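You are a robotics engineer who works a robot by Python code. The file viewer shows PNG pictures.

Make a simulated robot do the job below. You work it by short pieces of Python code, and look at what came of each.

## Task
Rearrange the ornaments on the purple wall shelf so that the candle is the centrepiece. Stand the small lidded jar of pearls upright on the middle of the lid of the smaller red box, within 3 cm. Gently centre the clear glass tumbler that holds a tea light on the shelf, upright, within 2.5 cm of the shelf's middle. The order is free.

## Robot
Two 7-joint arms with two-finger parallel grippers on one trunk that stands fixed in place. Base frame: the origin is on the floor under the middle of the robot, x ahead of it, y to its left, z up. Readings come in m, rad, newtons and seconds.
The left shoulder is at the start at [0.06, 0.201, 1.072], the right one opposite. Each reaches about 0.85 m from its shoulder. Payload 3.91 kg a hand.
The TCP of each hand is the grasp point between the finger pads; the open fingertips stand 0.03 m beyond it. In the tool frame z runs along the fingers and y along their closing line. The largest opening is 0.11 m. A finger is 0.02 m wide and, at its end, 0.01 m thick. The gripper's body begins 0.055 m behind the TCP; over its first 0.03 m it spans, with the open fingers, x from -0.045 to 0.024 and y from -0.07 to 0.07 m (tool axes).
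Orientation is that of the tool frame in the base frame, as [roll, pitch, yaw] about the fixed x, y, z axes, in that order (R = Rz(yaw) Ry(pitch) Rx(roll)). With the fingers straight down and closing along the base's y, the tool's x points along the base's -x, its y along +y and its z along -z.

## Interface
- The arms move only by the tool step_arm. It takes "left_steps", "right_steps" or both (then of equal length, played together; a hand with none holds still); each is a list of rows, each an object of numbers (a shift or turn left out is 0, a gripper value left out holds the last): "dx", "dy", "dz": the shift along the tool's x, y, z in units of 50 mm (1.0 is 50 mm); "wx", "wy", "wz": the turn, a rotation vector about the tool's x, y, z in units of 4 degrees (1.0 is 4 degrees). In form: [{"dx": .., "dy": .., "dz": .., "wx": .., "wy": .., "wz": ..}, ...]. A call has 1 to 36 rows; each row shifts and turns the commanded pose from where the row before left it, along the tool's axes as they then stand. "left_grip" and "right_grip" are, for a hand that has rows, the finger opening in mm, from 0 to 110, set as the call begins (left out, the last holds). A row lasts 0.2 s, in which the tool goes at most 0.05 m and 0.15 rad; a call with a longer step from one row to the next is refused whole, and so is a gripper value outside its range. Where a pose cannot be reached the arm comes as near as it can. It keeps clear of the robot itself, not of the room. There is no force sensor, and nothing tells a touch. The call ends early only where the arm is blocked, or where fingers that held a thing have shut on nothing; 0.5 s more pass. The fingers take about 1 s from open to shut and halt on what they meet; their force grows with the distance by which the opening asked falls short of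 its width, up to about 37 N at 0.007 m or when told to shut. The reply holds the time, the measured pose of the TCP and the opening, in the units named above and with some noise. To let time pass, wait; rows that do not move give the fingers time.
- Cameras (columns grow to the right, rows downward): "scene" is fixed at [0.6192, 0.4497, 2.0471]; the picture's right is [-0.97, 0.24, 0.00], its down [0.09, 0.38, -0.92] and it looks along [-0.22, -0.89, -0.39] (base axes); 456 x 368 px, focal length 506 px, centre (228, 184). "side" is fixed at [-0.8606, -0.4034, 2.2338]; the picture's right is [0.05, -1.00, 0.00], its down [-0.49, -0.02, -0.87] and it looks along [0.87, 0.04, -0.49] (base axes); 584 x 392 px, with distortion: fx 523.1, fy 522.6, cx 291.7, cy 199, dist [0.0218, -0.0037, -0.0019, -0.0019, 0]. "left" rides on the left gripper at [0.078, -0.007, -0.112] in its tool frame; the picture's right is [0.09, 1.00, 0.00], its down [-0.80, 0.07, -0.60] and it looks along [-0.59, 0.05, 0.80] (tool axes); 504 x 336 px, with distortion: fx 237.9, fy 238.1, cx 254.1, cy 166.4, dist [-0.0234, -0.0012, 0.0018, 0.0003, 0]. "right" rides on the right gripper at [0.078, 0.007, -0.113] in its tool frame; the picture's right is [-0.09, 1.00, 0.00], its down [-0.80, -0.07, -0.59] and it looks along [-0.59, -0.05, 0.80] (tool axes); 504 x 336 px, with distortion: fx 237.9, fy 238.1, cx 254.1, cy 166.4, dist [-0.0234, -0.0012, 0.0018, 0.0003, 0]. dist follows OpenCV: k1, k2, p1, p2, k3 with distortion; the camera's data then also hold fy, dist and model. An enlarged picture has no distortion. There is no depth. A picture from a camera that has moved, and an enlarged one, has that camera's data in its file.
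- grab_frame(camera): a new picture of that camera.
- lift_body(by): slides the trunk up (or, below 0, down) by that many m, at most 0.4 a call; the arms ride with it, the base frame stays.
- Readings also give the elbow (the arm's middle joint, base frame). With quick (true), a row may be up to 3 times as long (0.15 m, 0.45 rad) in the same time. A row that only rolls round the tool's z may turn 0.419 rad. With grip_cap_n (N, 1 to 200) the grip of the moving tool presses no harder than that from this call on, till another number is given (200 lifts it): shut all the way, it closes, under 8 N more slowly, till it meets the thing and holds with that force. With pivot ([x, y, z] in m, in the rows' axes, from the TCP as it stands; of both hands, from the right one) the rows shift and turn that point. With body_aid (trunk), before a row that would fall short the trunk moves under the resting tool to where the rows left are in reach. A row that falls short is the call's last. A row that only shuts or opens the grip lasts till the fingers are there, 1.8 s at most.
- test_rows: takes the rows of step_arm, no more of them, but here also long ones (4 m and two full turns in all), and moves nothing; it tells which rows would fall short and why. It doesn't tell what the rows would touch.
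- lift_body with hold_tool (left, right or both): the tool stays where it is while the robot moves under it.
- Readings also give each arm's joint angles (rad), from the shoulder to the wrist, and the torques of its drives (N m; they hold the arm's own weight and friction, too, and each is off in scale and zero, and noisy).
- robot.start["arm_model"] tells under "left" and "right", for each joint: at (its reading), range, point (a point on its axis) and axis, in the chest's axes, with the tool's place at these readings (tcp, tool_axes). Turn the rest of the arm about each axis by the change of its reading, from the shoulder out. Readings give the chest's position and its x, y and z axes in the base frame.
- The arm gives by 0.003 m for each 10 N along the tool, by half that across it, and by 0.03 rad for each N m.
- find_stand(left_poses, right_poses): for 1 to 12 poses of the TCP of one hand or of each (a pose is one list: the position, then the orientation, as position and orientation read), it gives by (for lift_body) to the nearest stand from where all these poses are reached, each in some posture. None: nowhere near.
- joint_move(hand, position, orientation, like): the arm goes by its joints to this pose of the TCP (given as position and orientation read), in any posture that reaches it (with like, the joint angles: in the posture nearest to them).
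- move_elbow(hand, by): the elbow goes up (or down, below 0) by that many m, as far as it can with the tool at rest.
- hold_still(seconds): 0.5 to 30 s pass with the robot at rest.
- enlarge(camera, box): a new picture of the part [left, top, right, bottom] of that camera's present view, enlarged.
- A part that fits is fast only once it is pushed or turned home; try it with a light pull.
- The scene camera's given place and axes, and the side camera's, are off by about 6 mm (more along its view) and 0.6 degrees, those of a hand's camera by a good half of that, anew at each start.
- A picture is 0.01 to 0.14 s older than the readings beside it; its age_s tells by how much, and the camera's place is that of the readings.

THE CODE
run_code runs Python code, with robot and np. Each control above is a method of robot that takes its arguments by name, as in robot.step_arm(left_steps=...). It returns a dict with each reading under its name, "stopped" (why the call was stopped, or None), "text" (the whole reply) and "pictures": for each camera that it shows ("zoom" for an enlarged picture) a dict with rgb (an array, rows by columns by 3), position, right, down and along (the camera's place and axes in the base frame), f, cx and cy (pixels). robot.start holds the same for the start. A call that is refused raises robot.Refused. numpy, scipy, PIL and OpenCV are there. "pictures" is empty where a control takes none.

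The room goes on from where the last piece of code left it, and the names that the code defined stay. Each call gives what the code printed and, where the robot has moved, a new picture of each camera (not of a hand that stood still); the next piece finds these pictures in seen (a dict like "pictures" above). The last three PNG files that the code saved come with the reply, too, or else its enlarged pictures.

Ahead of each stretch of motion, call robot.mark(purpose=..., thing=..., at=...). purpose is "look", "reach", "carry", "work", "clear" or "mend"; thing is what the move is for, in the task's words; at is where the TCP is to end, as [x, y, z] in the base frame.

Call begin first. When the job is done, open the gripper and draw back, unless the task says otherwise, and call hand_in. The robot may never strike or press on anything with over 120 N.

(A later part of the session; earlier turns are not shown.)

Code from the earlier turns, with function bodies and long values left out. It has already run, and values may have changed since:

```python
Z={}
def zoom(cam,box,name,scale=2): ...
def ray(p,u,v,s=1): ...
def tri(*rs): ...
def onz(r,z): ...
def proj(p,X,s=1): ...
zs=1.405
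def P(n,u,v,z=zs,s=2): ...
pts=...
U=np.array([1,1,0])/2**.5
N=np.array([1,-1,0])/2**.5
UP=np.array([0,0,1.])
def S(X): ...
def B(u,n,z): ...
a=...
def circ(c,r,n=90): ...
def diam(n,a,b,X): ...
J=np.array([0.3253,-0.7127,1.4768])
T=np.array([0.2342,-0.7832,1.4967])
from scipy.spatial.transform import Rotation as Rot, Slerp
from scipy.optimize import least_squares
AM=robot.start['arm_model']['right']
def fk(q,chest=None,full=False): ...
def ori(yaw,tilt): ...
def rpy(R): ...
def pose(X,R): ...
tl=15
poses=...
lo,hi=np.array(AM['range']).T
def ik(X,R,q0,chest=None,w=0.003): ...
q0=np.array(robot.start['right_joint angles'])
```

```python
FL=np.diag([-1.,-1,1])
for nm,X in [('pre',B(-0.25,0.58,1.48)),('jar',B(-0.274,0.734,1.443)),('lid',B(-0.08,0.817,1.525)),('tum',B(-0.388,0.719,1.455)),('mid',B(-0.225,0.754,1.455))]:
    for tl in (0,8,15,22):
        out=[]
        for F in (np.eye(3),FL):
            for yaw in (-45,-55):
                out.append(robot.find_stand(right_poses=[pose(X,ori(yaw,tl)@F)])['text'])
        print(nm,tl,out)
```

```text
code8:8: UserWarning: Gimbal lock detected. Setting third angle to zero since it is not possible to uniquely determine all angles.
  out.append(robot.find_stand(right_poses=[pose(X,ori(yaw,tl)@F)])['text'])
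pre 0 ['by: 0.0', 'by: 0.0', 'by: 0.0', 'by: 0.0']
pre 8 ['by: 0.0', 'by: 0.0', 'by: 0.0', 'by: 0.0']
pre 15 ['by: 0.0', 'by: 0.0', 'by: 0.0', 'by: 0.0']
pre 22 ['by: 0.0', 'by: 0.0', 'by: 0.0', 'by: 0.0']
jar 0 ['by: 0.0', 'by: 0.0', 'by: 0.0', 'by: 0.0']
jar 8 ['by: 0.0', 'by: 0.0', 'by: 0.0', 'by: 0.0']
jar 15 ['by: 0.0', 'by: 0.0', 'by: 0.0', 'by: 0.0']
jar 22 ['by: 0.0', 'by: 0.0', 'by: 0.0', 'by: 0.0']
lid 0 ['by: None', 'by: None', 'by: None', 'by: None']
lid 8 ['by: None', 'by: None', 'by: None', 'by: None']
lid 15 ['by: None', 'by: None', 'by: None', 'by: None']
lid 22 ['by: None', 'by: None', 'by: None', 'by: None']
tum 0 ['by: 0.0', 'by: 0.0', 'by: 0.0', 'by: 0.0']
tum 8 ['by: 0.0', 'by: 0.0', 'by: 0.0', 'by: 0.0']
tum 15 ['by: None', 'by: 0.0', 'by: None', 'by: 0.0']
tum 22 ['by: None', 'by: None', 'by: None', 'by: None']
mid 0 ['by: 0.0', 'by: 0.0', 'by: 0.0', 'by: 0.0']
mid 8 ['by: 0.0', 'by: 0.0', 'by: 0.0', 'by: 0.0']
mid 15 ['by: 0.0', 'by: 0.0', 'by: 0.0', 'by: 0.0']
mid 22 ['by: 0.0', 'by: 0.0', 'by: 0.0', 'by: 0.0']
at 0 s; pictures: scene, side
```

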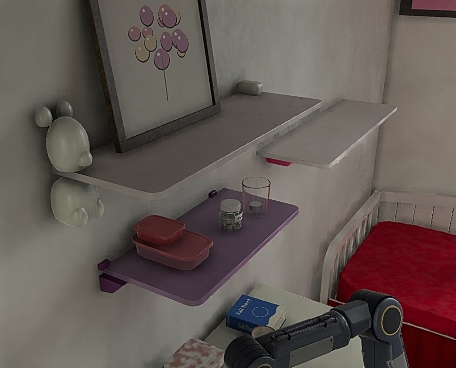

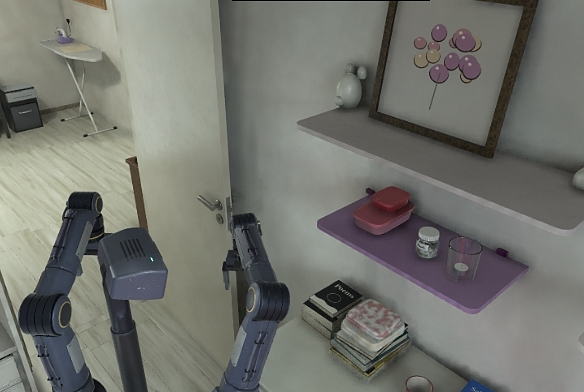

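```python
ch=np.array(robot.start['chest position'])+[0,0,0.07]
sh=fk(q0,full=True)[2][1]
print('max',max(np.linalg.norm(np.subtract(*fk([0,0,0,a,0,0,0],full=True)[2][[5,1]])) for a in np.linspace(0.035,1,50)))
for a in (0.035,0.2,0.3,0.4,0.5,0.6,0.7,0.8): print(a,np.linalg.norm(np.subtract(*fk([0,0,0,a,0,0,0],full=True)[2][[5,1]])))
for nm,X in [('lid',B(-0.08,0.817,1.525)),('tum',B(-0.388,0.719,1.455))]:
  for tl in (0,8,15,22):
    for yaw in (-45,-55):
        w=X-0.205*ori(yaw,tl)[:,2];print(nm,tl,yaw,np.linalg.norm(w-sh).round(4),np.linalg.norm(w-sh-[0,0,.07]).round(4))
def rows_from(seq,X0,R0):
    rows=[]
    for X,R in seq:
        d=R0.T@(X-X0)/0.05;w=np.degrees(Rot.from_matrix(R0.T@R).as_rotvec())/4
        rows.append(dict(zip(['dx','dy','dz','wx','wy','wz'],[float(v) for v in np.r_[d,w]])));X0,R0=X,R
    return rows
X0=np.array(robot.start['right_position']);R0=Rot.from_euler('xyz',robot.start['right_orientation']).as_matrix()
print(robot.test_rows(right_steps=rows_from([(B(-0.2,0.52,1.48),ori(-50,15)),(B(-0.08,0.817,1.525),ori(-45,15))],X0,R0))['text'])
print(robot.find_stand(right_poses=[pose(B(-0.08,0.817,1.535-0.07),ori(-45,15))])['text'])
```

```text
max 0.649922527739711
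0.035 0.649922527739711
0.2 0.6467790101691828
0.3 0.6427335045217792
0.4 0.6370842078676623
0.5 0.629845313271482
0.6 0.6210350113182982
0.7 0.610675447592998
0.8 0.5987926712738304
lid 0 -45 0.6221 0.5733
lid 0 -55 0.6264 0.5779
lid 8 -45 0.6445 0.5941
lid 8 -55 0.6485 0.5985
lid 15 -45 0.6662 0.6149
lid 15 -55 0.67 0.619
lid 22 -45 0.6894 0.6373
lid 22 -55 0.693 0.6412
tum 0 -45 0.5812 0.5378
tum 0 -55 0.5661 0.5215
tum 8 -45 0.6014 0.556
tum 8 -55 0.587 0.5404
tum 15 -45 0.6211 0.5742
tum 15 -55 0.6075 0.5595
tum 22 -45 0.6421 0.5942
tum 22 -55 0.6296 0.5806
right hand would fall short: row 1, 2 (row 1: joint 3 at its end (1 is at the shoulder); short by 0.106 m and 0.576 rad; the last pose is in reach with the trunk moved by 0.05 m; with body_aid the robot looks for a place from which the rows are in reach)
by: None
at 0 s; pictures: scene, side
```

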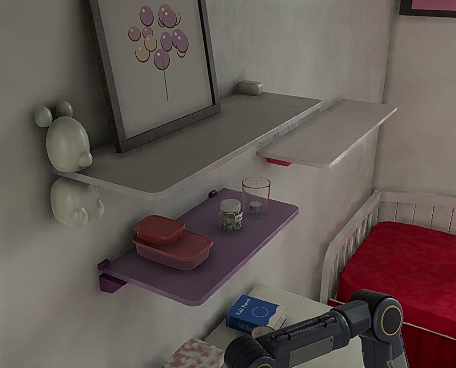

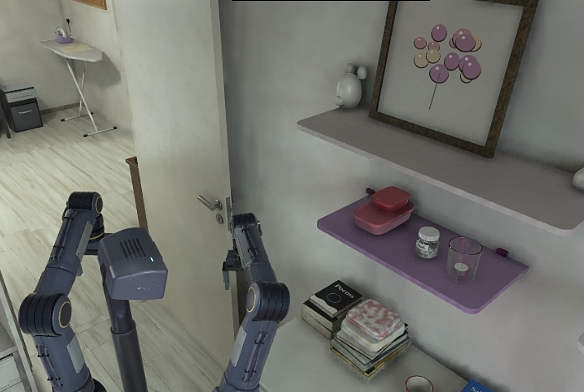

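```python
def swivel(q,chest):
    ps=fk(q,chest,True)[2];s,e,w=ps[1],ps[3],ps[5];a=(w-s)/np.linalg.norm(w-s)
    up=UP-a*(a@UP);up/=np.linalg.norm(up);rt=np.cross(a,up);v=e-s
    return np.arctan2(v@rt,v@up)
def iks(X,R,sw,seed,chest):
    def f(q):
        x,r=fk(q,chest);return np.r_[(x-X),0.3*Rot.from_matrix(r@R.T).as_rotvec(),0.1*(swivel(q,chest)-sw)]
    s=least_squares(f,seed);return s.x,np.linalg.norm(s.fun)
tl=17
PP=[('pre',B(-0.25,0.58,1.48),ori(-55,tl)),('jar',B(-0.274,0.734,1.443),ori(-55,tl)),('jup',B(-0.25,0.734,1.525),ori(-55,tl)),('lid',B(-0.08,0.817,1.525),ori(-50,tl)),('pre2',B(-0.35,0.6,1.47),ori(-58,tl)),('tum',B(-0.388,0.719,1.455),ori(-58,tl)),('mid',B(-0.225,0.754,1.455),ori(-45,tl))]
wrap=lambda a:(a+np.pi)%(2*np.pi)-np.pi
for sw in (-60,-30,0,30,60,90):
    q=np.array([0.8,0.1,0,1,0,1,2.9]);print('sw',sw)
    for nm,X,R in PP:
        q,e=iks(X,R,np.radians(sw),q,ch);q=wrap(q)
        alt=wrap(np.array([q[0]+np.pi,-q[1],q[2]+np.pi]))
        print('  ',nm,q.round(2),alt.round(2),round(e,4))
```

```text
sw -60
   pre [ 2.61 -0.75  0.31  1.57  1.6   1.3   2.12] [-0.53  0.75 -2.83] 0.0
   jar [ 2.99 -0.67  0.88  1.26  1.68  1.    2.2 ] [-0.15  0.67 -2.27] 0.0
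   jup [ 2.96 -0.56  0.85  0.94  1.44  1.04  2.51] [-0.18  0.56 -2.29] 0.0
   lid [ 3.   -0.65  1.23  0.59  1.02  0.92  2.98] [-0.15  0.65 -1.91] 0.0
   pre2 [ 3.01 -0.59  0.52  1.42  1.77  1.36  2.05] [-0.13  0.59 -2.62] 0.0
   tum [-2.87 -0.54  1.05  1.05  1.77  1.11  2.19] [ 0.27  0.54 -2.09] 0.0
   mid [ 2.99 -0.66  0.92  1.17  1.73  1.09  2.18] [-0.15  0.66 -2.23] 0.0
sw -30
   pre [ 2.08 -0.64  0.29  1.57  1.21  0.92  2.19] [-1.06  0.64 -2.85] 0.0
   jar [ 2.66 -0.43  1.03  1.26  1.23  0.68  2.26] [-0.48  0.43 -2.12] 0.0
   jup [ 2.68 -0.37  1.07  0.94  0.9   0.82  2.63] [-0.46  0.37 -2.07] 0.0
   lid [ 2.97 -0.5   1.71  0.59  0.42  0.81  3.14] [-0.17  0.5  -1.43] 0.0
   pre2 [ 2.41 -0.44  0.41  1.42  1.38  1.    2.05] [-0.73  0.44 -2.73] 0.0
   tum [-3.11 -0.31  1.3   1.05  1.31  0.84  2.2 ] [ 0.03  0.31 -1.84] 0.0
   mid [ 2.71 -0.42  1.12  1.17  1.28  0.79  2.21] [-0.43  0.42 -2.02] 0.0
sw 0
   pre [ 1.47 -0.56  0.17  1.57  0.6   0.62  2.52] [-1.67  0.56 -2.97] 0.0
   jar [ 2.09 -0.17  0.91  1.26  0.47  0.44  2.65] [-1.05  0.17 -2.23] 0.0
   jup [ 2.32 -0.17  1.2   0.94  0.22  0.69  2.93] [-0.82  0.17 -1.94] 0.0
   lid [ 3.12 -0.38  2.35  0.59 -0.23  0.8  -2.93] [-0.02  0.38 -0.8 ] 0.0
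   pre2 [-1.57  0.36 -3.1   1.42  0.85  0.68  2.26] [ 1.57 -0.36  0.04] 0.0
   tum [-0.16  0.06 -1.57  1.05  0.69  0.61  2.42] [ 2.98 -0.06  1.57] 0.0
   mid [-0.82  0.16 -1.95  1.17  0.63  0.54  2.49] [ 2.32 -0.16  1.19] 0.0
sw 30
   pre [ 0.78 -0.53 -0.04  1.57 -0.34  0.56 -3.07] [-2.36  0.53  3.1 ] 0.0
   jar [-0.13 -0.16 -0.86  1.26 -0.62  0.46 -2.89] [3.01 0.16 2.28] 0.0
   jup [-0.33 -0.06 -0.98  0.94 -0.53  0.73 -2.98] [2.81 0.06 2.17] 0.0
   lid [ 0.37  0.32  0.08  0.59 -0.85  0.88 -2.75] [-2.77 -0.32 -3.06] 0.0
   pre2 [ 0.7  -0.42 -0.37  1.42 -0.01  0.54  2.83] [-2.45  0.42  2.78] 0.0
   tum [-0.45 -0.2  -1.41  1.05 -0.17  0.54  2.91] [2.69 0.2  1.74] 0.0
   mid [-0.45 -0.12 -1.13  1.17 -0.33  0.5   3.09] [2.69 0.12 2.01] 0.0
sw 60
   pre [ 0.11 -0.58 -0.22  1.57 -1.06  0.81 -2.61] [-3.03  0.58  2.92] 0.0
   jar [-0.76 -0.41 -1.03  1.26 -1.31  0.73 -2.57] [2.39 0.41 2.11] 0.0
   jup [-0.99 -0.27 -1.16  0.94 -1.15  0.91 -2.75] [2.15 0.27 1.99] 0.0
   lid [-2.41 -0.39 -2.22  0.59 -1.4   1.02 -2.67] [0.73 0.39 0.92] 0.0
   pre2 [-3.08  0.56  2.62  1.42 -0.86  0.69 -2.9 ] [ 0.06 -0.56 -0.52] 0.0
   tum [ 2.46  0.44  1.98  1.05 -0.95  0.68 -2.97] [-0.68 -0.44 -1.16] 0.0
   mid [ 2.22  0.37  1.99  1.17 -1.09  0.7  -2.79] [-0.93 -0.37 -1.15] 0.0
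sw 90
   pre [-0.47 -0.68 -0.31  1.57 -1.49  1.18 -2.48] [2.67 0.68 2.83] 0.0
   jar [-1.09 -0.65 -0.89  1.26 -1.74  1.05 -2.55] [2.05 0.65 2.25] 0.0
   jup [-1.29 -0.47 -0.97  0.94 -1.64  1.15 -2.7 ] [1.85 0.47 2.17] 0.0
   lid [-2.3  -0.53 -1.62  0.59 -1.89  1.17 -2.68] [0.84 0.53 1.52] 0.0
   pre2 [-0.42 -0.72 -0.49  1.42 -1.39  1.01 -2.7 ] [2.73 0.72 2.65] 0.0
   tum [-0.92 -0.65 -0.91  1.05 -1.49  0.94 -2.84] [2.22 0.65 2.23] 0.0
   mid [-1.21 -0.62 -0.96  1.17 -1.59  0.99 -2.7 ] [1.93 0.62 2.18] 0.0
at 0 s; pictures: none, as the robot has not moved
```

```python
robot.mark(purpose='reach',thing='small lidded jar of pearls',at=[float(v) for v in B(-0.274,0.734,1.443)])
r=robot.lift_body(by=0.07);print(r['text']);last=r
```

```text
t: 1.4
left_position: [0.319, 0.2012, 1.4003]
left_orientation: [-3.141, -0.002, 3.141]
left_grip_width: 0.1102
left_joint angles: [1.326, -0.354, 1.349, 1.237, -0.005, 1.99, 0.007]
left_joint torques: [-1.14, -0.68, -0.12, -8.72, 0.08, 0.12, -0.01]
left_elbow: [0.0302, 0.2045, 1.4788]
right_position: [0.4197, -0.2021, 1.2836]
right_orientation: [-3.142, -0.004, 3.141]
right_grip_width: 0.11
right_joint angles: [-0.26, 0.199, 0.073, 1.389, -0.346, 1.669, 0.319]
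right_joint torques: [-4.17, -7.06, 1.05, -5.62, -0.03, 0.16, 0.0]
right_elbow: [0.1236, -0.2997, 1.4606]
trunk travel left (down, up): [-0.586, 0.004]
chest position: [0.0021, -0.0014, 1.1417]
chest axes: [[1.0, 0.0, -0.0012], [0.0, 1.0, 0.0002], [0.0012, -0.0002, 1.0]]
at 1 s; pictures: scene, right, left, side
```

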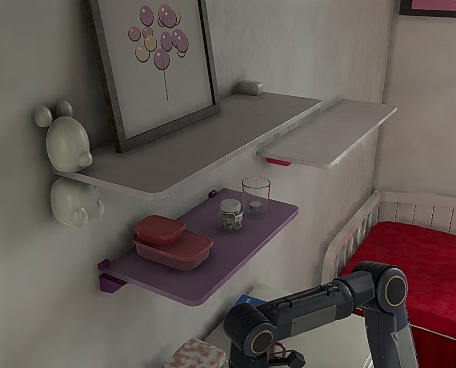

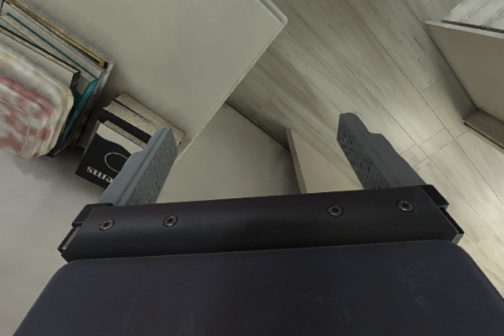

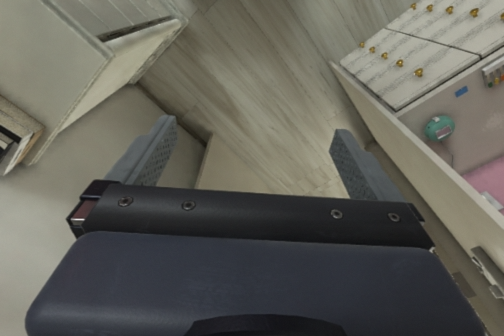

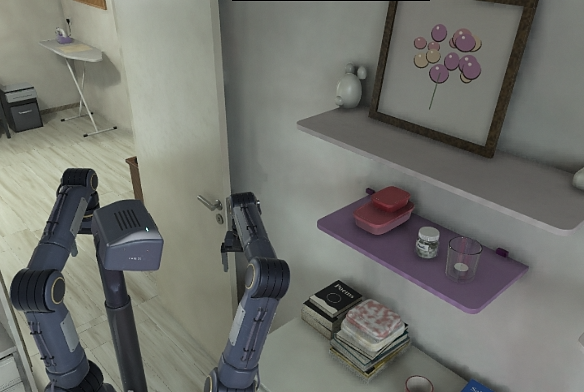

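```python
import time
ch=np.array(last['chest position']);q0=np.array(last['right_joint angles'])
def cur(r=None):
    r=r or last
    return np.array(r['right_position']),Rot.from_euler('xyz',r['right_orientation']).as_matrix()
X0,R0=cur();print(S(X0))
def ikq1(X,R,q1,seed):
    def f(q):
        x,r=fk(np.r_[q1,q],ch);return np.r_[(x-X),0.3*Rot.from_matrix(r@R.T).as_rotvec()]
    s=least_squares(f,seed[1:]);return np.r_[q1,s.x],np.linalg.norm(s.fun)
def hd(y): y=np.radians(y);return np.array([np.cos(y),np.sin(y),0])
def job(yj,yl,yt,ym,tl=17,tt=12):
    Jg=B(-0.274,0.734,1.443);L=B(-0.08,0.817,1.511);Tg=B(-0.388,0.719,1.46);M=B(-0.225,0.754,1.46)
    return [(Jg-0.13*hd(yj)+[0,0,.03],ori(yj,tl)),(Jg,ori(yj,tl)),(Jg+[0,0,.085]+0.03*U,ori(yj,tl)),(L+[0,0,.02],ori(yl,tl)),(L,ori(yl,tl)),(L-0.09*hd(yl)+[0,0,.015],ori(yl,tl)),
      (Tg-0.12*hd(yt)+[0,0,.02],ori(yt,tt)),(Tg,ori(yt,tt)),(Tg+[0,0,.02],ori(yt,tt)),(M+[0,0,.02],ori(ym,tt)),(M,ori(ym,tt)),(M-0.18*hd(ym)+[0,0,.03],ori(ym,tt))]
for ys,seeds in [((-40,-30,-50,-40),([0,-0.4,0,1.5,0,0.6,2.9],[0,-0.4,0,1.5,-3,-0.6,0])),((-65,-55,-70,-50),([0,-0.4,0,1.5,-1,0.6,-2.6],[0,-0.4,0,1.5,2,-0.8,0.5]))]:
    W=job(*ys)
    for seed in seeds:
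        for q1 in (-0.3,0.5,1.2):
            qf,e=ikq1(*W[0],q1,np.array(seed,float))
            seq=[fk(q0+(qf-q0)*s,ch) for s in np.linspace(0,1,11)[1:-1]]+W
            t=time.time();res=robot.test_rows(right_steps=rows_from(seq,X0,R0))
            print(ys,qf.round(2),res['text'],round(time.time()-t,1))
print(res.keys())
```

```text
[0.1539 0.4397 1.2836]
(-40, -30, -50, -40) [-0.3  -0.68 -0.49  1.42 -0.91  0.86  3.24] every row is in reach 0.3
(-40, -30, -50, -40) [ 0.5  -0.46 -0.41  1.42  0.18  0.67  2.55] every row is in reach 0.3
(-40, -30, -50, -40) [ 1.2  -0.37 -0.13  1.42  0.83  0.82  2.14] every row is in reach 0.3
(-40, -30, -50, -40) [-0.3  -0.68 -0.49  1.42 -4.05 -0.86  0.1 ] right hand would fall short: row 21 (row 21: joint 3 at its end (1 is at the shoulder); short by 0.08 m and 0.0 rad; another posture of the arm reaches the last pose; with body_aid the robot looks for a place from which the rows are in reach) 1.6
(-40, -30, -50, -40) [ 0.5  -0.46 -0.41  1.42 -2.96 -0.67 -0.6 ] right hand would fall short: row 13, 14, 18 (row 13: joint 7 at its end (1 is at the shoulder); short by 0.102 m and 0.105 rad; another posture of the arm reaches the last pose; with body_aid the robot looks for a place from which the rows are in reach) 1.1
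(-40, -30, -50, -40) [ 1.2  -0.37 -0.13  1.42 -2.31 -0.82 -1.  ] right hand would fall short: row 13, 14, 18 (row 13: joint 7 at its end (1 is at the shoulder); short by 0.102 m and 0.105 rad; another posture of the arm reaches the last pose; with body_aid the robot looks for a place from which the rows are in reach) 1.2
(-65, -55, -70, -50) [-0.3  -0.48 -0.33  1.56 -1.53  1.12 -2.23] every row is in reach 0.3
(-65, -55, -70, -50) [ 0.5  -0.42  0.    1.56 -1.09  0.76 -2.35] every row is in reach 0.3
(-65, -55, -70, -50) [ 1.2  -0.47  0.3   1.56 -0.47  0.53 -2.74] every row is in reach 0.3
(-65, -55, -70, -50) [-0.3  -0.48 -0.33  1.55  1.62 -1.13  0.91] every row is in reach 0.3
(-65, -55, -70, -50) [ 0.5  -0.42  0.    1.55  2.05 -0.76  0.79] every row is in reach 0.4
(-65, -55, -70, -50) [ 1.2  -0.47  0.3   1.55  2.67 -0.53  0.4 ] every row is in reach 0.5
dict_keys(['stopped', 'text', 'every row is in reach', 'pictures'])
at 1 s; pictures: scene, side
```

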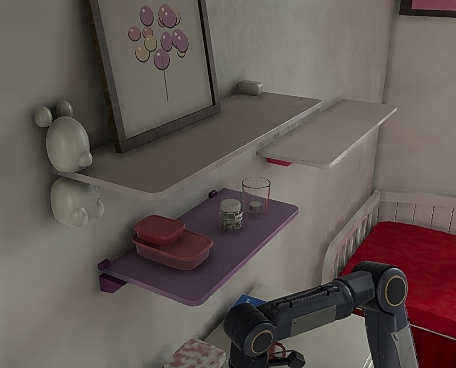

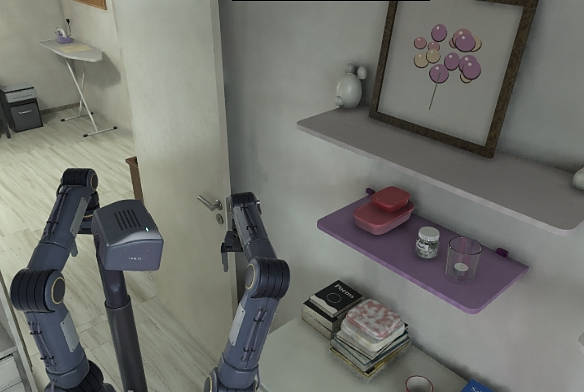

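```python
def bez(Ps,s):
    Ps=[np.array(p,float) for p in Ps]
    while len(Ps)>1: Ps=[a+(b-a)*s for a,b in zip(Ps[:-1],Ps[1:])]
    return Ps[0]
def timed(fn,vmax=0.035,wmax=0.13,ramp_in=3,ramp_out=3,nmax=36,M=400):
    ss=np.linspace(0,1,M);pp=[fn(s) for s in ss]
    c=np.r_[0,np.cumsum([max(np.linalg.norm(b[0]-a[0])/vmax,Rot.from_matrix(a[1].T@b[1]).magnitude()/wmax,1e-9) for a,b in zip(pp[:-1],pp[1:])])]
    for n in range(1,nmax+1):
        i=np.arange(n);v=np.minimum(1,np.minimum((i+1)/(ramp_in+1),(n-i)/(ramp_out+1)))
        if v.sum()>=c[-1]: break
    t=np.cumsum(v)/v.sum()*c[-1]
    return [fn(float(np.interp(x,c,ss))) for x in t]
def curve(Ps,Ra,Rb):
    sl=Slerp([0,1],Rot.from_matrix([Ra,Rb]));return lambda s:(bez(Ps,s),sl(min(1,max(0,s))).as_matrix())
HP=np.array([[x,y,z] for x in(-.01,.01) for y in(-.067,.067) for z in (0.03,0,-0.03)]+[[x,y,z] for x in(-.045,.024) for y in(-.07,0,.07) for z in (-0.055,-0.085,-0.115)]+[[0.1,y,z] for y in(-.015,.03) for z in(-0.1,-0.14)])
def boxd(Pw,lo_,hi_):
    s=S(Pw);return np.linalg.norm(np.maximum(0,np.maximum(np.array(lo_)-s,s-np.array(hi_))),axis=1).min()
def clear(seq):
    return [round(min(boxd(X+HP@R.T,*b) for X,R in seq),3) for b in [((-0.494,0.622,1.39),(0.044,0.886,1.406)),((-0.63,0.63,1.673),(0.15,0.886,1.69))]]
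for ys in [(-50,-40,-55,-45),(-50,-45,-58,-45),(-48,-35,-52,-42),(-55,-50,-60,-50)]:
    W=job(*ys)
    fn=curve([X0,B(0.03,0.45,1.42),W[0][0]-0.14*hd(ys[0])+[0,0,0.03],W[0][0]],R0,W[0][1])
    seq=timed(fn)
    print(ys,len(seq),clear(seq),Rot.from_matrix(R0.T@W[0][1]).as_rotvec(),robot.test_rows(right_steps=rows_from(seq,X0,R0))['text'])
    qf,e=ikq1(*W[0],0.8,np.array([0,-0.4,0,1.5,0,0.6,2.9]))
    f0=fn
    def fn2(s):
        R=fk(q0+(qf-q0)*s,ch)[1];return f0(s)[0],R
    seq=timed(fn2)
    print('   J',qf.round(2),len(seq),clear(seq),robot.test_rows(right_steps=rows_from(seq,X0,R0))['text'],robot.test_rows(right_steps=rows_from(seq[1:-1:2]+W,X0,R0))['text'])
print(clear(W))
```

```text
(-50, -40, -55, -45) 22 [np.float64(0.049), np.float64(0.117)] [ 1.4074  0.6525 -1.8937] right hand would fall short: row 13, 14, 15, 16, 17, 18, 19, 20, 21, 22 (row 13: joint 3 at its end (1 is at the shoulder); short by 0.005 m and 0.017 rad; another posture of the arm reaches the last pose; with body_aid the robot looks for a place from which the rows are in reach)
   J [ 0.8  -0.46 -0.12  1.51 -0.    0.54  2.87] 34 [np.float64(0.046), np.float64(0.117)] every row is in reach right hand would fall short: row 20, 21, 22 (row 20: joint 1, 7 at its end (1 is at the shoulder); short by 0.158 m and 0.14 rad; another posture of the arm reaches the last pose; with body_aid the robot looks for a place from which the rows are in reach)
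(-50, -45, -58, -45) 22 [np.float64(0.049), np.float64(0.117)] [ 1.4074  0.6525 -1.8937] right hand would fall short: row 13, 14, 15, 16, 17, 18, 19, 20, 21, 22 (row 13: joint 3 at its end (1 is at the shoulder); short by 0.005 m and 0.017 rad; another posture of the arm reaches the last pose; with body_aid the robot looks for a place from which the rows are in reach)
   J [ 0.8  -0.46 -0.12  1.51 -0.    0.54  2.87] 34 [np.float64(0.046), np.float64(0.117)] every row is in reach right hand would fall short: row 20, 21, 22 (row 20: joint 1, 7 at its end (1 is at the shoulder); short by 0.16 m and 0.087 rad; another posture of the arm reaches the last pose; with body_aid the robot looks for a place from which the rows are in reach)
(-48, -35, -52, -42) 23 [np.float64(0.048), np.float64(0.118)] [ 1.4275  0.6319 -1.9207] right hand would fall short: row 14, 15, 16, 17, 18, 19, 20, 21, 22, 23 (row 14: joint 3 at its end (1 is at the shoulder); short by 0.025 m and 0.105 rad; another posture of the arm reaches the last pose; with body_aid the robot looks for a place from which the rows are in reach)
   J [ 0.8  -0.46 -0.16  1.5   0.12  0.56  2.74] 34 [np.float64(0.046), np.float64(0.118)] every row is in reach right hand would fall short: row 23, 28 (row 23: joint 3 at its end (1 is at the shoulder); short by 0.133 m and 0.14 rad; another posture of the arm reaches the last pose; with body_aid the robot looks for a place from which the rows are in reach)
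(-55, -50, -60, -50) 22 [np.float64(0.049), np.float64(0.115)] [ 1.3568  0.7023 -1.8256] right hand would fall short: row 14, 15, 16, 17, 18, 19, 20, 21, 22 (row 14: joint 3 at its end (1 is at the shoulder); short by 0.008 m and 0.035 rad; another posture of the arm reaches the last pose; with body_aid the robot looks for a place from which the rows are in reach)
   J [ 0.8  -0.47 -0.03  1.54 -0.33  0.52  3.21] 35 [np.float64(0.043), np.float64(0.115)] every row is in reach right hand would fall short: row 21, 22, 23 (row 21: joint 1, 7 at its end (1 is at the shoulder); short by 0.177 m and 0.087 rad; another posture of the arm reaches the last pose; with body_aid the robot looks for a place from which the rows are in reach)
[np.float64(0.01), np.float64(0.005)]
at 1 s; pictures: scene, side
```

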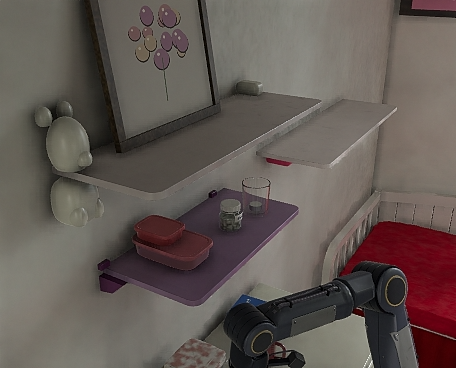

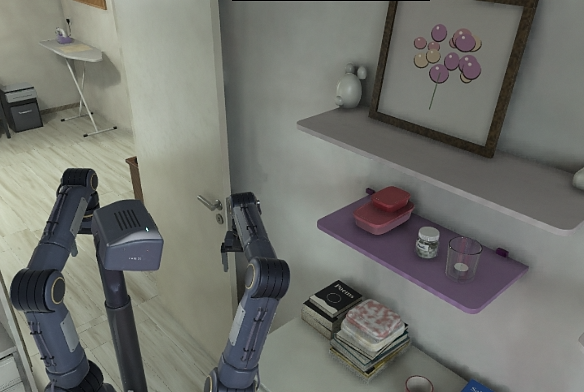

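```python
fam={'neg':[0,-0.4,0,1.5,-1,0.6,-2.6],'flip':[0,-0.4,0,1.5,2,-0.8,0.5],'pos':[0,-0.4,0,1.5,0,0.6,2.9]}
for ys in [(-50,-40,-55,-45),(-55,-50,-60,-50),(-60,-55,-65,-45),(-60,-45,-60,-45),(-65,-60,-65,-48),(-55,-55,-55,-45)]:
    W=job(*ys,tl=15)
    for fnm,seed in fam.items():
        out=[]
        for q1 in (-0.3,0.2,0.6):
            qf,e=ikq1(*W[0],q1,np.array(seed,float))
            seq=[fk(q0+(qf-q0)*s,ch) for s in np.linspace(0,1,15)[1:-1]]+W
            t=robot.test_rows(right_steps=rows_from(seq,X0,R0))['text']
            out.append('ok' if t.startswith('every') else t[29:75])
        print(ys,fnm,out)
```

```text
(-50, -40, -55, -45) neg ['ok', 'ok', 'ok']
(-50, -40, -55, -45) flip ['ok', 'ok', 'ok']
(-50, -40, -55, -45) pos ['row 17, 18, 19 (row 17: joint 1, 7 at its end ', 'row 17, 18, 19 (row 17: joint 1, 7 at its end ', 'row 17, 18, 19 (row 17: joint 1, 7 at its end ']
(-55, -50, -60, -50) neg ['ok', 'ok', 'ok']
(-55, -50, -60, -50) flip ['ok', 'ok', 'ok']
(-55, -50, -60, -50) pos ['row 17, 18, 19 (row 17: joint 1, 7 at its end ', 'row 17, 18, 19 (row 17: joint 1, 7 at its end ', 'row 17, 18, 19 (row 17: joint 1, 7 at its end ']
(-60, -55, -65, -45) neg ['ok', 'ok', 'ok']
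(-60, -55, -65, -45) flip ['ok', 'ok', 'ok']
(-60, -55, -65, -45) pos ['row 16, 17, 18, 19 (row 16: joint 1, 7 at its ', 'row 16, 17, 18, 19 (row 16: joint 1, 7 at its ', 'row 16, 17, 18, 19 (row 16: joint 1, 7 at its ']
(-60, -45, -60, -45) neg ['ok', 'ok', 'ok']
(-60, -45, -60, -45) flip ['ok', 'ok', 'ok']
(-60, -45, -60, -45) pos ['row 16, 17, 18, 19 (row 16: joint 1, 7 at its ', 'row 16, 17, 18, 19 (row 16: joint 1, 7 at its ', 'row 16, 17, 18, 19 (row 16: joint 1, 7 at its ']
(-65, -60, -65, -48) neg ['ok', 'ok', 'ok']
(-65, -60, -65, -48) flip ['ok', 'ok', 'ok']
(-65, -60, -65, -48) pos ['row 16, 17, 18, 19, 20 (row 16: joint 1, 7 at ', 'row 16, 17, 18, 19, 20 (row 16: joint 1, 7 at ', 'row 16, 17, 18, 19, 20 (row 16: joint 1, 7 at ']
(-55, -55, -55, -45) neg ['ok', 'ok', 'ok']
(-55, -55, -55, -45) flip ['ok', 'ok', 'ok']
(-55, -55, -55, -45) pos ['row 17, 18, 19 (row 17: joint 1, 7 at its end ', 'row 17, 18, 19 (row 17: joint 1, 7 at its end ', 'row 17, 18, 19 (row 17: joint 1, 7 at its end ']
at 1 s; pictures: scene, side
```

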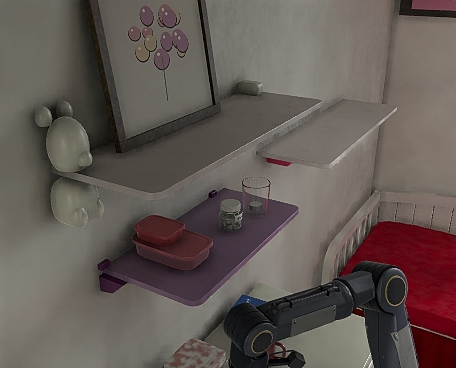

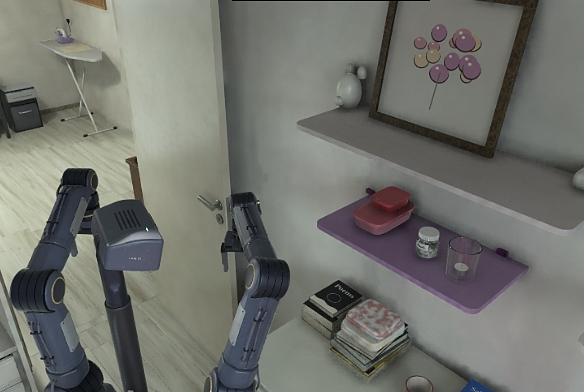

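```python
ys=(-58,-52,-60,-45);W=job(*ys,tl=15)
cands={}
for fnm in ('neg','flip'):
  for q1 in (-0.3,0.2,0.6):
    qf,e=ikq1(*W[0],q1,np.array(fam[fnm],float))
    f0=curve([X0,B(0.03,0.47,1.40),W[0][0]-0.10*hd(ys[0])+[0,0,0.02]+0.03*U,W[0][0]],R0,W[0][1])
    def fn2(s):
        R=fk(q0+(qf-q0)*s,ch)[1];return f0(s)[0],R
    seq=timed(fn2);cands[fnm,q1]=seq
    print(fnm,qf.round(2),len(seq),clear(seq),robot.test_rows(right_steps=rows_from(seq,X0,R0))['text'],'|',robot.test_rows(right_steps=rows_from((seq[:-1] if len(seq)<=25 else seq[1:-1:2])+W,X0,R0))['text'])
for X,R in cands['neg',0.2]: print(S(X),S(R[:,2]).round(2),S(X-0.205*R[:,2]))
```

```text
neg [-0.3  -0.58 -0.36  1.58 -1.46  0.99 -2.37] 24 [np.float64(0.046), np.float64(0.117)] every row is in reach | every row is in reach
neg [ 0.2  -0.5  -0.22  1.58 -1.13  0.72 -2.47] 24 [np.float64(0.045), np.float64(0.117)] every row is in reach | every row is in reach
neg [ 0.6  -0.48 -0.06  1.58 -0.77  0.55 -2.68] 25 [np.float64(0.044), np.float64(0.117)] every row is in reach | every row is in reach
flip [-0.3  -0.58 -0.36  1.58  1.68 -1.    0.77] 35 [np.float64(0.046), np.float64(0.117)] every row is in reach | every row is in reach
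flip [ 0.2  -0.5  -0.22  1.58  2.02 -0.72  0.67] 35 [np.float64(0.044), np.float64(0.117)] every row is in reach | every row is in reach
flip [ 0.6  -0.48 -0.06  1.58  2.37 -0.55  0.47] 35 [np.float64(0.042), np.float64(0.117)] every row is in reach | every row is in reach
[0.1487 0.4409 1.2884] [ 0.01  0.02 -1.  ] [0.1471 0.4376 1.4934]
[0.138  0.4435 1.2979] [ 0.03  0.05 -1.  ] [0.1328 0.4331 1.5026]
[0.1214 0.4474 1.3118] [ 0.05  0.1  -0.99] [0.1114 0.4261 1.5155]
[0.0983 0.4528 1.3297] [ 0.07  0.18 -0.98] [0.0833 0.4168 1.531 ]
[0.0745 0.4583 1.3468] [ 0.09  0.25 -0.96] [0.0558 0.4078 1.5446]
[0.0501 0.4641 1.3629] [ 0.1   0.32 -0.94] [0.0292 0.3992 1.5563]
[0.0256 0.4702 1.3781] [ 0.11  0.38 -0.92] [0.0038 0.3913 1.5661]
[0.0012 0.4765 1.3922] [ 0.1   0.45 -0.89] [-0.0204  0.3842  1.574 ]
[-0.0229  0.4832  1.4053] [ 0.1   0.51 -0.85] [-0.0431  0.3782  1.5802]
[-0.0465  0.4901  1.4173] [ 0.09  0.57 -0.82] [-0.0644  0.3732  1.5847]
[-0.0694  0.4974  1.4282] [ 0.07  0.62 -0.78] [-0.0841  0.3694  1.5876]
[-0.0915  0.505   1.4379] [ 0.05  0.67 -0.74] [-0.1023  0.3668  1.5889]
[-0.1125  0.513   1.4466] [ 0.03  0.72 -0.69] [-0.119   0.3655  1.5888]
[-0.1324  0.5213  1.4541] [ 0.01  0.76 -0.65] [-0.134   0.3655  1.5873]
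[-0.1511  0.5299  1.4605] [-0.02  0.8  -0.6 ] [-0.1475  0.3667  1.5844]
[-0.1685  0.539   1.4657] [-0.04  0.83 -0.56] [-0.1595  0.3692  1.5803]
[-0.1845  0.5484  1.4699] [-0.07  0.86 -0.51] [-0.1699  0.373   1.5749]
[-0.199   0.5582  1.4729] [-0.1   0.88 -0.47] [-0.1788  0.378   1.5684]
[-0.212   0.5684  1.4748] [-0.13  0.9  -0.42] [-0.1862  0.3841  1.5608]
[-0.2234  0.579   1.4757] [-0.15  0.92 -0.37] [-0.1921  0.3914  1.5522]
[-0.2332  0.59    1.4754] [-0.18  0.93 -0.33] [-0.1965  0.3998  1.5425]
[-0.2395  0.5986  1.4745] [-0.2   0.94 -0.29] [-0.1988  0.4068  1.5345]
[-0.2431  0.6044  1.4736] [-0.21  0.94 -0.27] [-0.1998  0.4118  1.5289]
[-0.2448  0.6073  1.473 ] [-0.22  0.94 -0.26] [-0.2002  0.4144  1.5261]
at 1 s; pictures: scene, side
```

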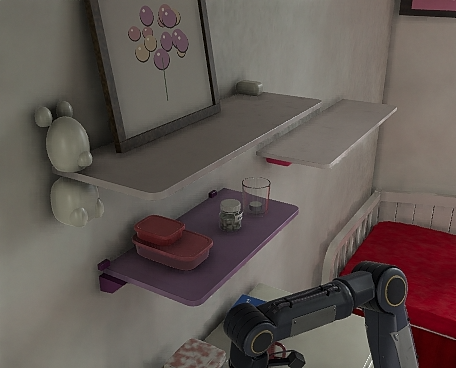

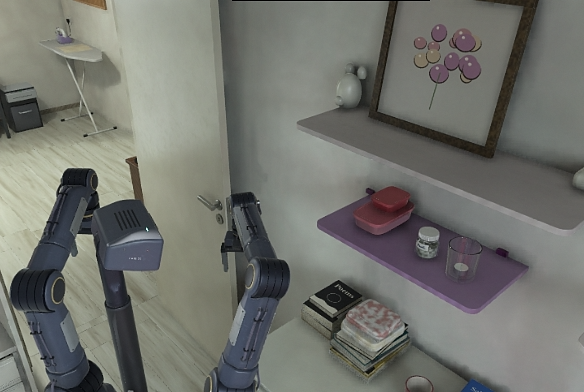

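```python
robot.mark(purpose='reach',thing='small lidded jar of pearls',at=[float(v) for v in W[1][0]])
seq=cands['neg',0.2]
r=robot.step_arm(right_steps=rows_from(seq,X0,R0),right_grip=90);last=r;print(r['text'],r['stopped'])
CMD=seq[-1]
X,R=cur();print(S(X),S(CMD[0]),Rot.from_matrix(R.T@CMD[1]).as_rotvec())
r1=r
```

```text
t: 7.3
left_position: [0.3168, 0.2009, 1.4007]
left_orientation: [3.141, -0.002, 3.141]
left_grip_width: 0.1102
left_joint angles: [1.328, -0.354, 1.351, 1.236, -0.005, 1.99, 0.007]
left_joint torques: [-1.37, -0.67, -0.17, -8.48, 0.02, 0.06, 0.03]
left_elbow: [0.0302, 0.2045, 1.4788]
right_position: [0.2552, -0.601, 1.4743]
right_orientation: [-3.128, -1.309, -1.025]
right_grip_width: 0.09
right_joint angles: [-0.384, -0.6, -0.368, 1.58, -1.511, 1.052, -2.365]
right_joint torques: [0.83, 4.35, 2.47, -4.82, -0.66, -0.96, -0.01]
right_elbow: [-0.1158, -0.3625, 1.378]
right joints allow a turn about the tool's z of: [5.411, -0.524]
trunk travel left (down, up): [-0.586, 0.004]
chest position: [0.0015, -0.0008, 1.1417]
chest axes: [[1.0, 0.0, -0.0003], [0.0, 1.0, 0.0008], [0.0003, -0.0008, 1.0]] None
[-0.2445  0.6054  1.4743] [-0.2448  0.6073  1.473 ] [-0.0013 -0.     -0.0033]
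at 7 s; pictures: scene, right, side
```

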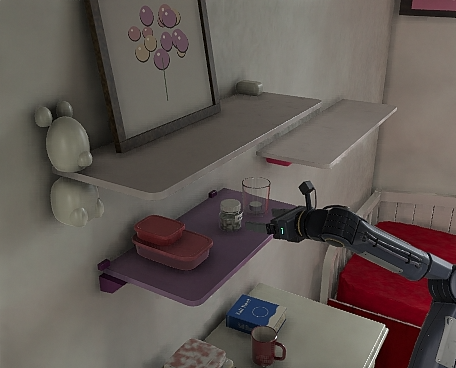

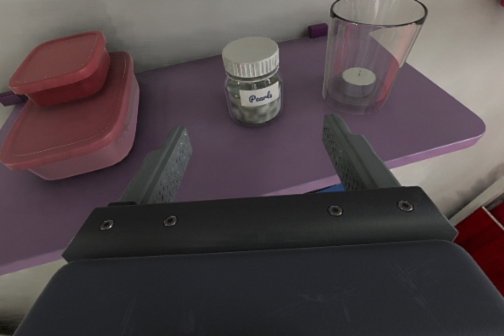

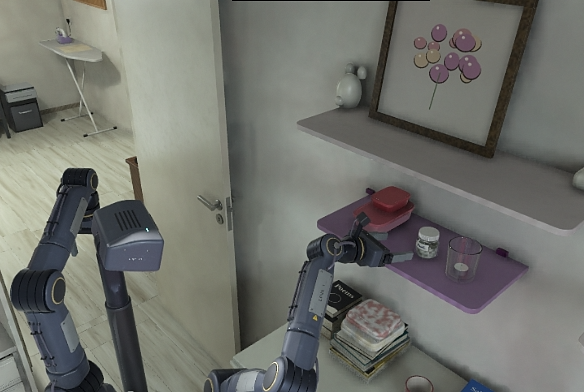

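```python
H1=seen['right']
zoom('right',[200,0,440,160],'h1');
zoom('scene',[235,170,335,250],'sc7');
zoom('side',[335,205,437,273],'si9');
X,R=cur()
tips=np.array([[x,y,0.03] for y in(-.045,.045) for x in (0.01,-0.01)]+[[0.078,0.007,-0.113]])
for n in('h1','sc7','si9'): print(n,proj(Z[n],X+tips@R.T,2).round(0).tolist())
print(proj(Z['h1'],np.array([J,T,[0.234,-0.7834,1.4319]]),2))
```

```text
h1 (332, 504, 3) 476.2 115.0 344.5
sc7 (368, 456, 3) 2305.2 -31.9 65.4
si9 (391, 584, 3) 2994.8 -248.2 -33.6
h1 [[-50.0, 529.0], [-21.0, 631.0], [503.0, 484.0], [493.0, 592.0], [331.0, 377.0]]
sc7 [[120.0, 482.0], [133.0, 553.0], [335.0, 377.0], [347.0, 444.0], [626.0, 203.0]]
si9 [[622.0, 317.0], [597.0, 393.0], [880.0, 515.0], [852.0, 593.0], [365.0, 179.0]]
[[212.8234 213.0333]
 [740.4239  38.378 ]
 [660.8829 319.9874]]
at 7 s; pictures: h1.png, sc7.png, si9.png
```

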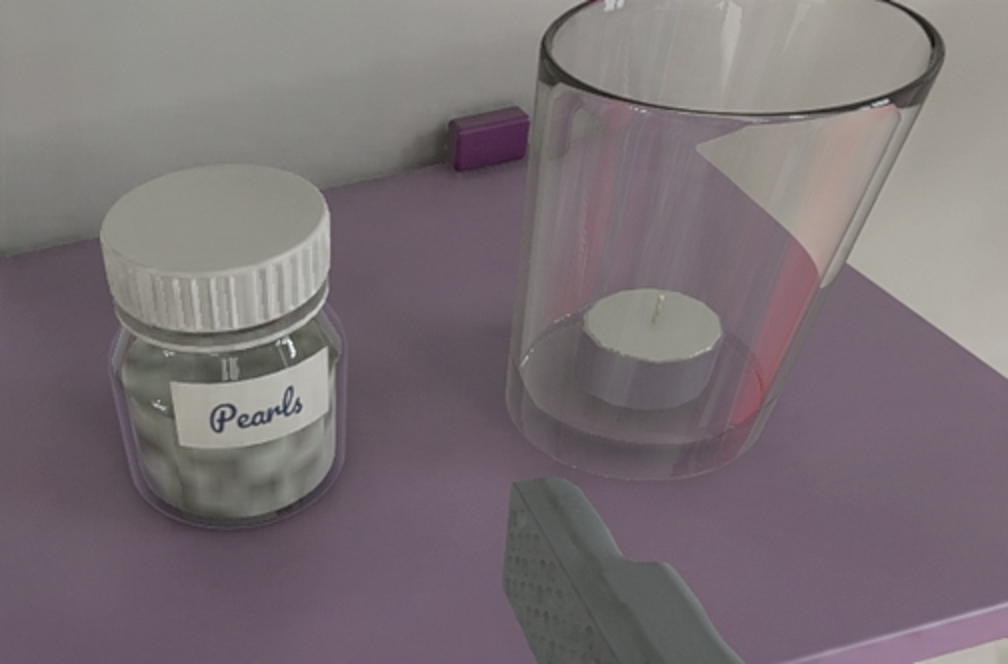

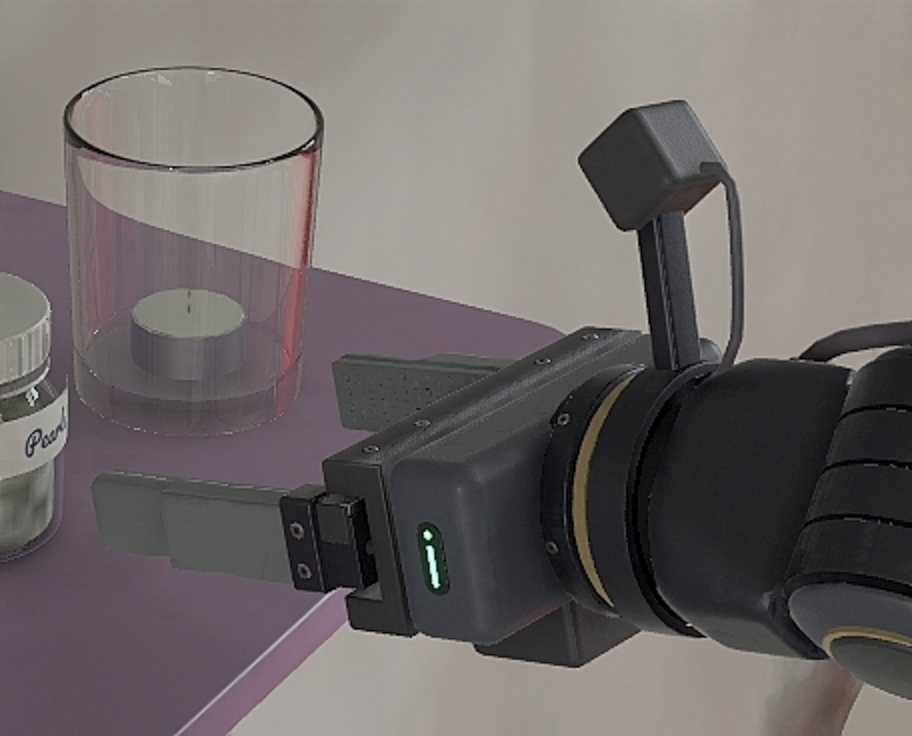

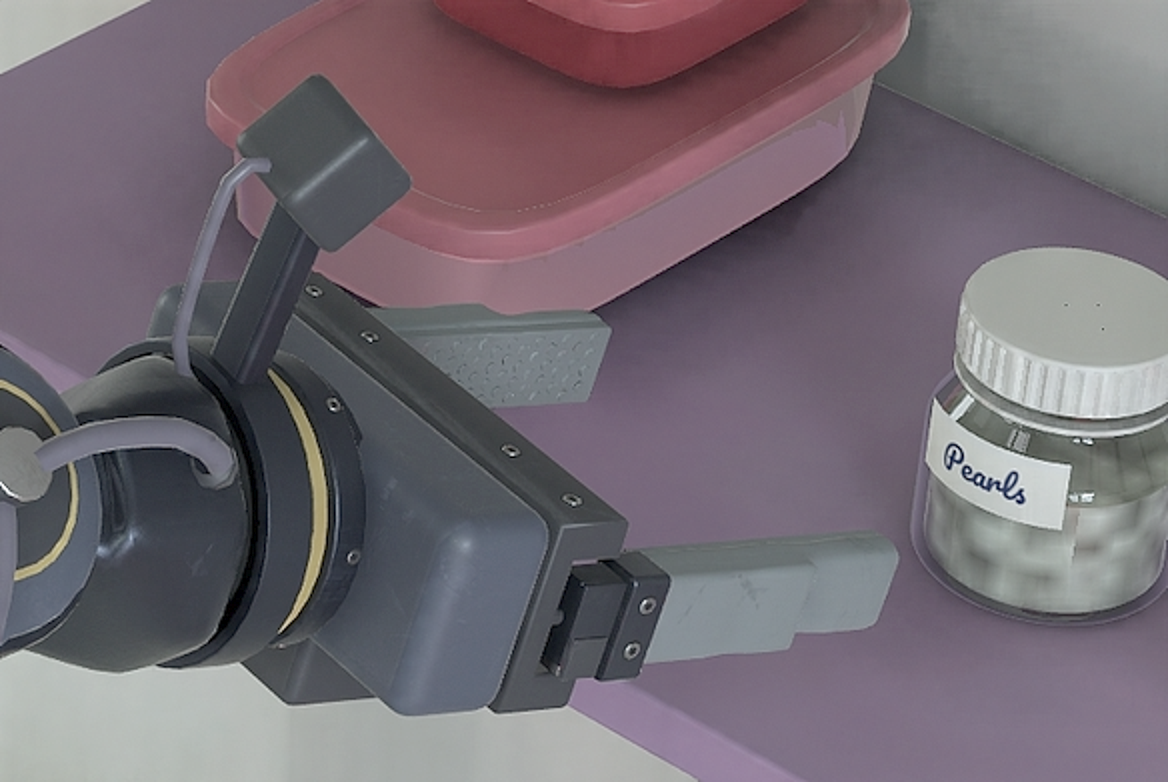

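```python
OFF={'sc':np.array([-4,-16.5])/2/2305.2,'si':np.array([-11,8])/2/2994.8,'h':np.array([10,-1])/2/476.2*0.6}
def C(n):
    p=dict(Z[n]);o=OFF['h' if n[0]=='h' else n[:2]];p['cx']+=o[0]*p['f'];p['cy']+=o[1]*p['f'];return p
def T3(*obs):
    X,e=tri(*[ray(C(n),u,v,2) for n,u,v in obs]);return X,np.round(e,4)
for nm,obs in [('jar',[('sc1',272,369),('si1',335,133),('h1',215,216)]),('wick',[('sc1',537,376),('si1',704,537),('h1',655,322)]),('rim',[('sc1',542,154),('si1',751,295)]),('lid',[('sc2',317,213),('si2',638,238)]),('corner',[('sc1',205,208),('si3',843,284),('h1',697,148)]),('frameL',[('sc5',247,346),('si5',342,217)]),('frameR',[('sc5',549,221),('si5',808,377)])]:
    a,e=T3(*obs);b,e2=T3(*obs[:2]);print(nm,S(a),e,S(b),e2)
X,R=cur()
def ony(n,u,v,y):
    o,d=ray(C(n),u,v,2);o=R.T@(o-X);d=R.T@d;return o+d*(y-o[1])/d[1]
print('cam top',ony('sc7',685,101,0.018),ony('sc7',632,108,-0.004),ony('si9',318,76,-0.004))
for y in (0.015,0.02,0.025):
    print('under box',y,ony('sc7',578,667,-y),ony('sc7',478,656,-y),ony('si9',292,705,y))
for n,uv,c,rr in [('sc1',(272,671),J,0.029),('sc1',(536,519),T,0.035),('si1',(285,450),J,0.029),('si1',(665,720),T,0.035),('h1',(243,528),J,0.029),('h1',(665,477),T,0.035)]:
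    o,d=ray(C(n),*uv,2); h=np.linalg.norm((c-o)[:2])-rr; print(n,'base z',o[2]+d[2]*h/np.linalg.norm(d[:2]))
zoom('right',[0,15,240,190],'h2');
zoom('side',[395,150,497,218],'si10');
zoom('scene',[120,140,220,220],'sc10');
```

```text
jar [-0.2738  0.7351  1.4751] [0.0004 0.0005 0.0008] [-0.2743  0.735   1.4748] [0. 0.]
wick [-0.388   0.721   1.4297] [0.001  0.0007 0.0014] [-0.3887  0.7203  1.4297] [0. 0.]
rim [-0.3885  0.7202  1.4946] [0.0001 0.0001] [-0.3885  0.7202  1.4946] [0.0001 0.0001]
lid [-0.0799  0.8181  1.4733] [0.0001 0.0001] [-0.0799  0.8181  1.4733] [0.0001 0.0001]
corner [-0.4943  0.8825  1.401 ] [0.0066 0.0052 0.0107] [-0.4899  0.8873  1.4026] [0.0002 0.0002]
frameL [0.0275 0.8181 1.6924] [0.0001 0.0001] [0.0275 0.8181 1.6924] [0.0001 0.0001]
frameR [-0.359   0.8176  1.6911] [0.0011 0.0011] [-0.359   0.8176  1.6911] [0.0011 0.0011]
cam top [ 0.0973  0.018  -0.128 ] [ 0.1018 -0.004  -0.1288] [ 0.0983 -0.004  -0.1215]
under box 0.015 [-0.0444 -0.015  -0.0923] [-0.0453 -0.015  -0.0594] [-0.0446  0.015  -0.0917]
under box 0.02 [-0.042  -0.02   -0.0966] [-0.0429 -0.02   -0.0638] [-0.041   0.02   -0.0968]
under box 0.025 [-0.0396 -0.025  -0.1009] [-0.0405 -0.025  -0.0683] [-0.0375  0.025  -0.1019]
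sc1 base z 1.4054779580641474
sc1 base z 1.4049043844958404
si1 base z 1.405139786870692
si1 base z 1.40452073471449
h1 base z 1.4075907512823835
h1 base z 1.4093360068174643
h2 (332, 504, 3) 430.8 490.0 288.5
si10 (391, 584, 3) 2999.6 -592.4 281.0
sc10 (368, 456, 3) 2305.2 492.5 202.2
at 7 s; pictures: h2.png, si10.png, sc10.png
```

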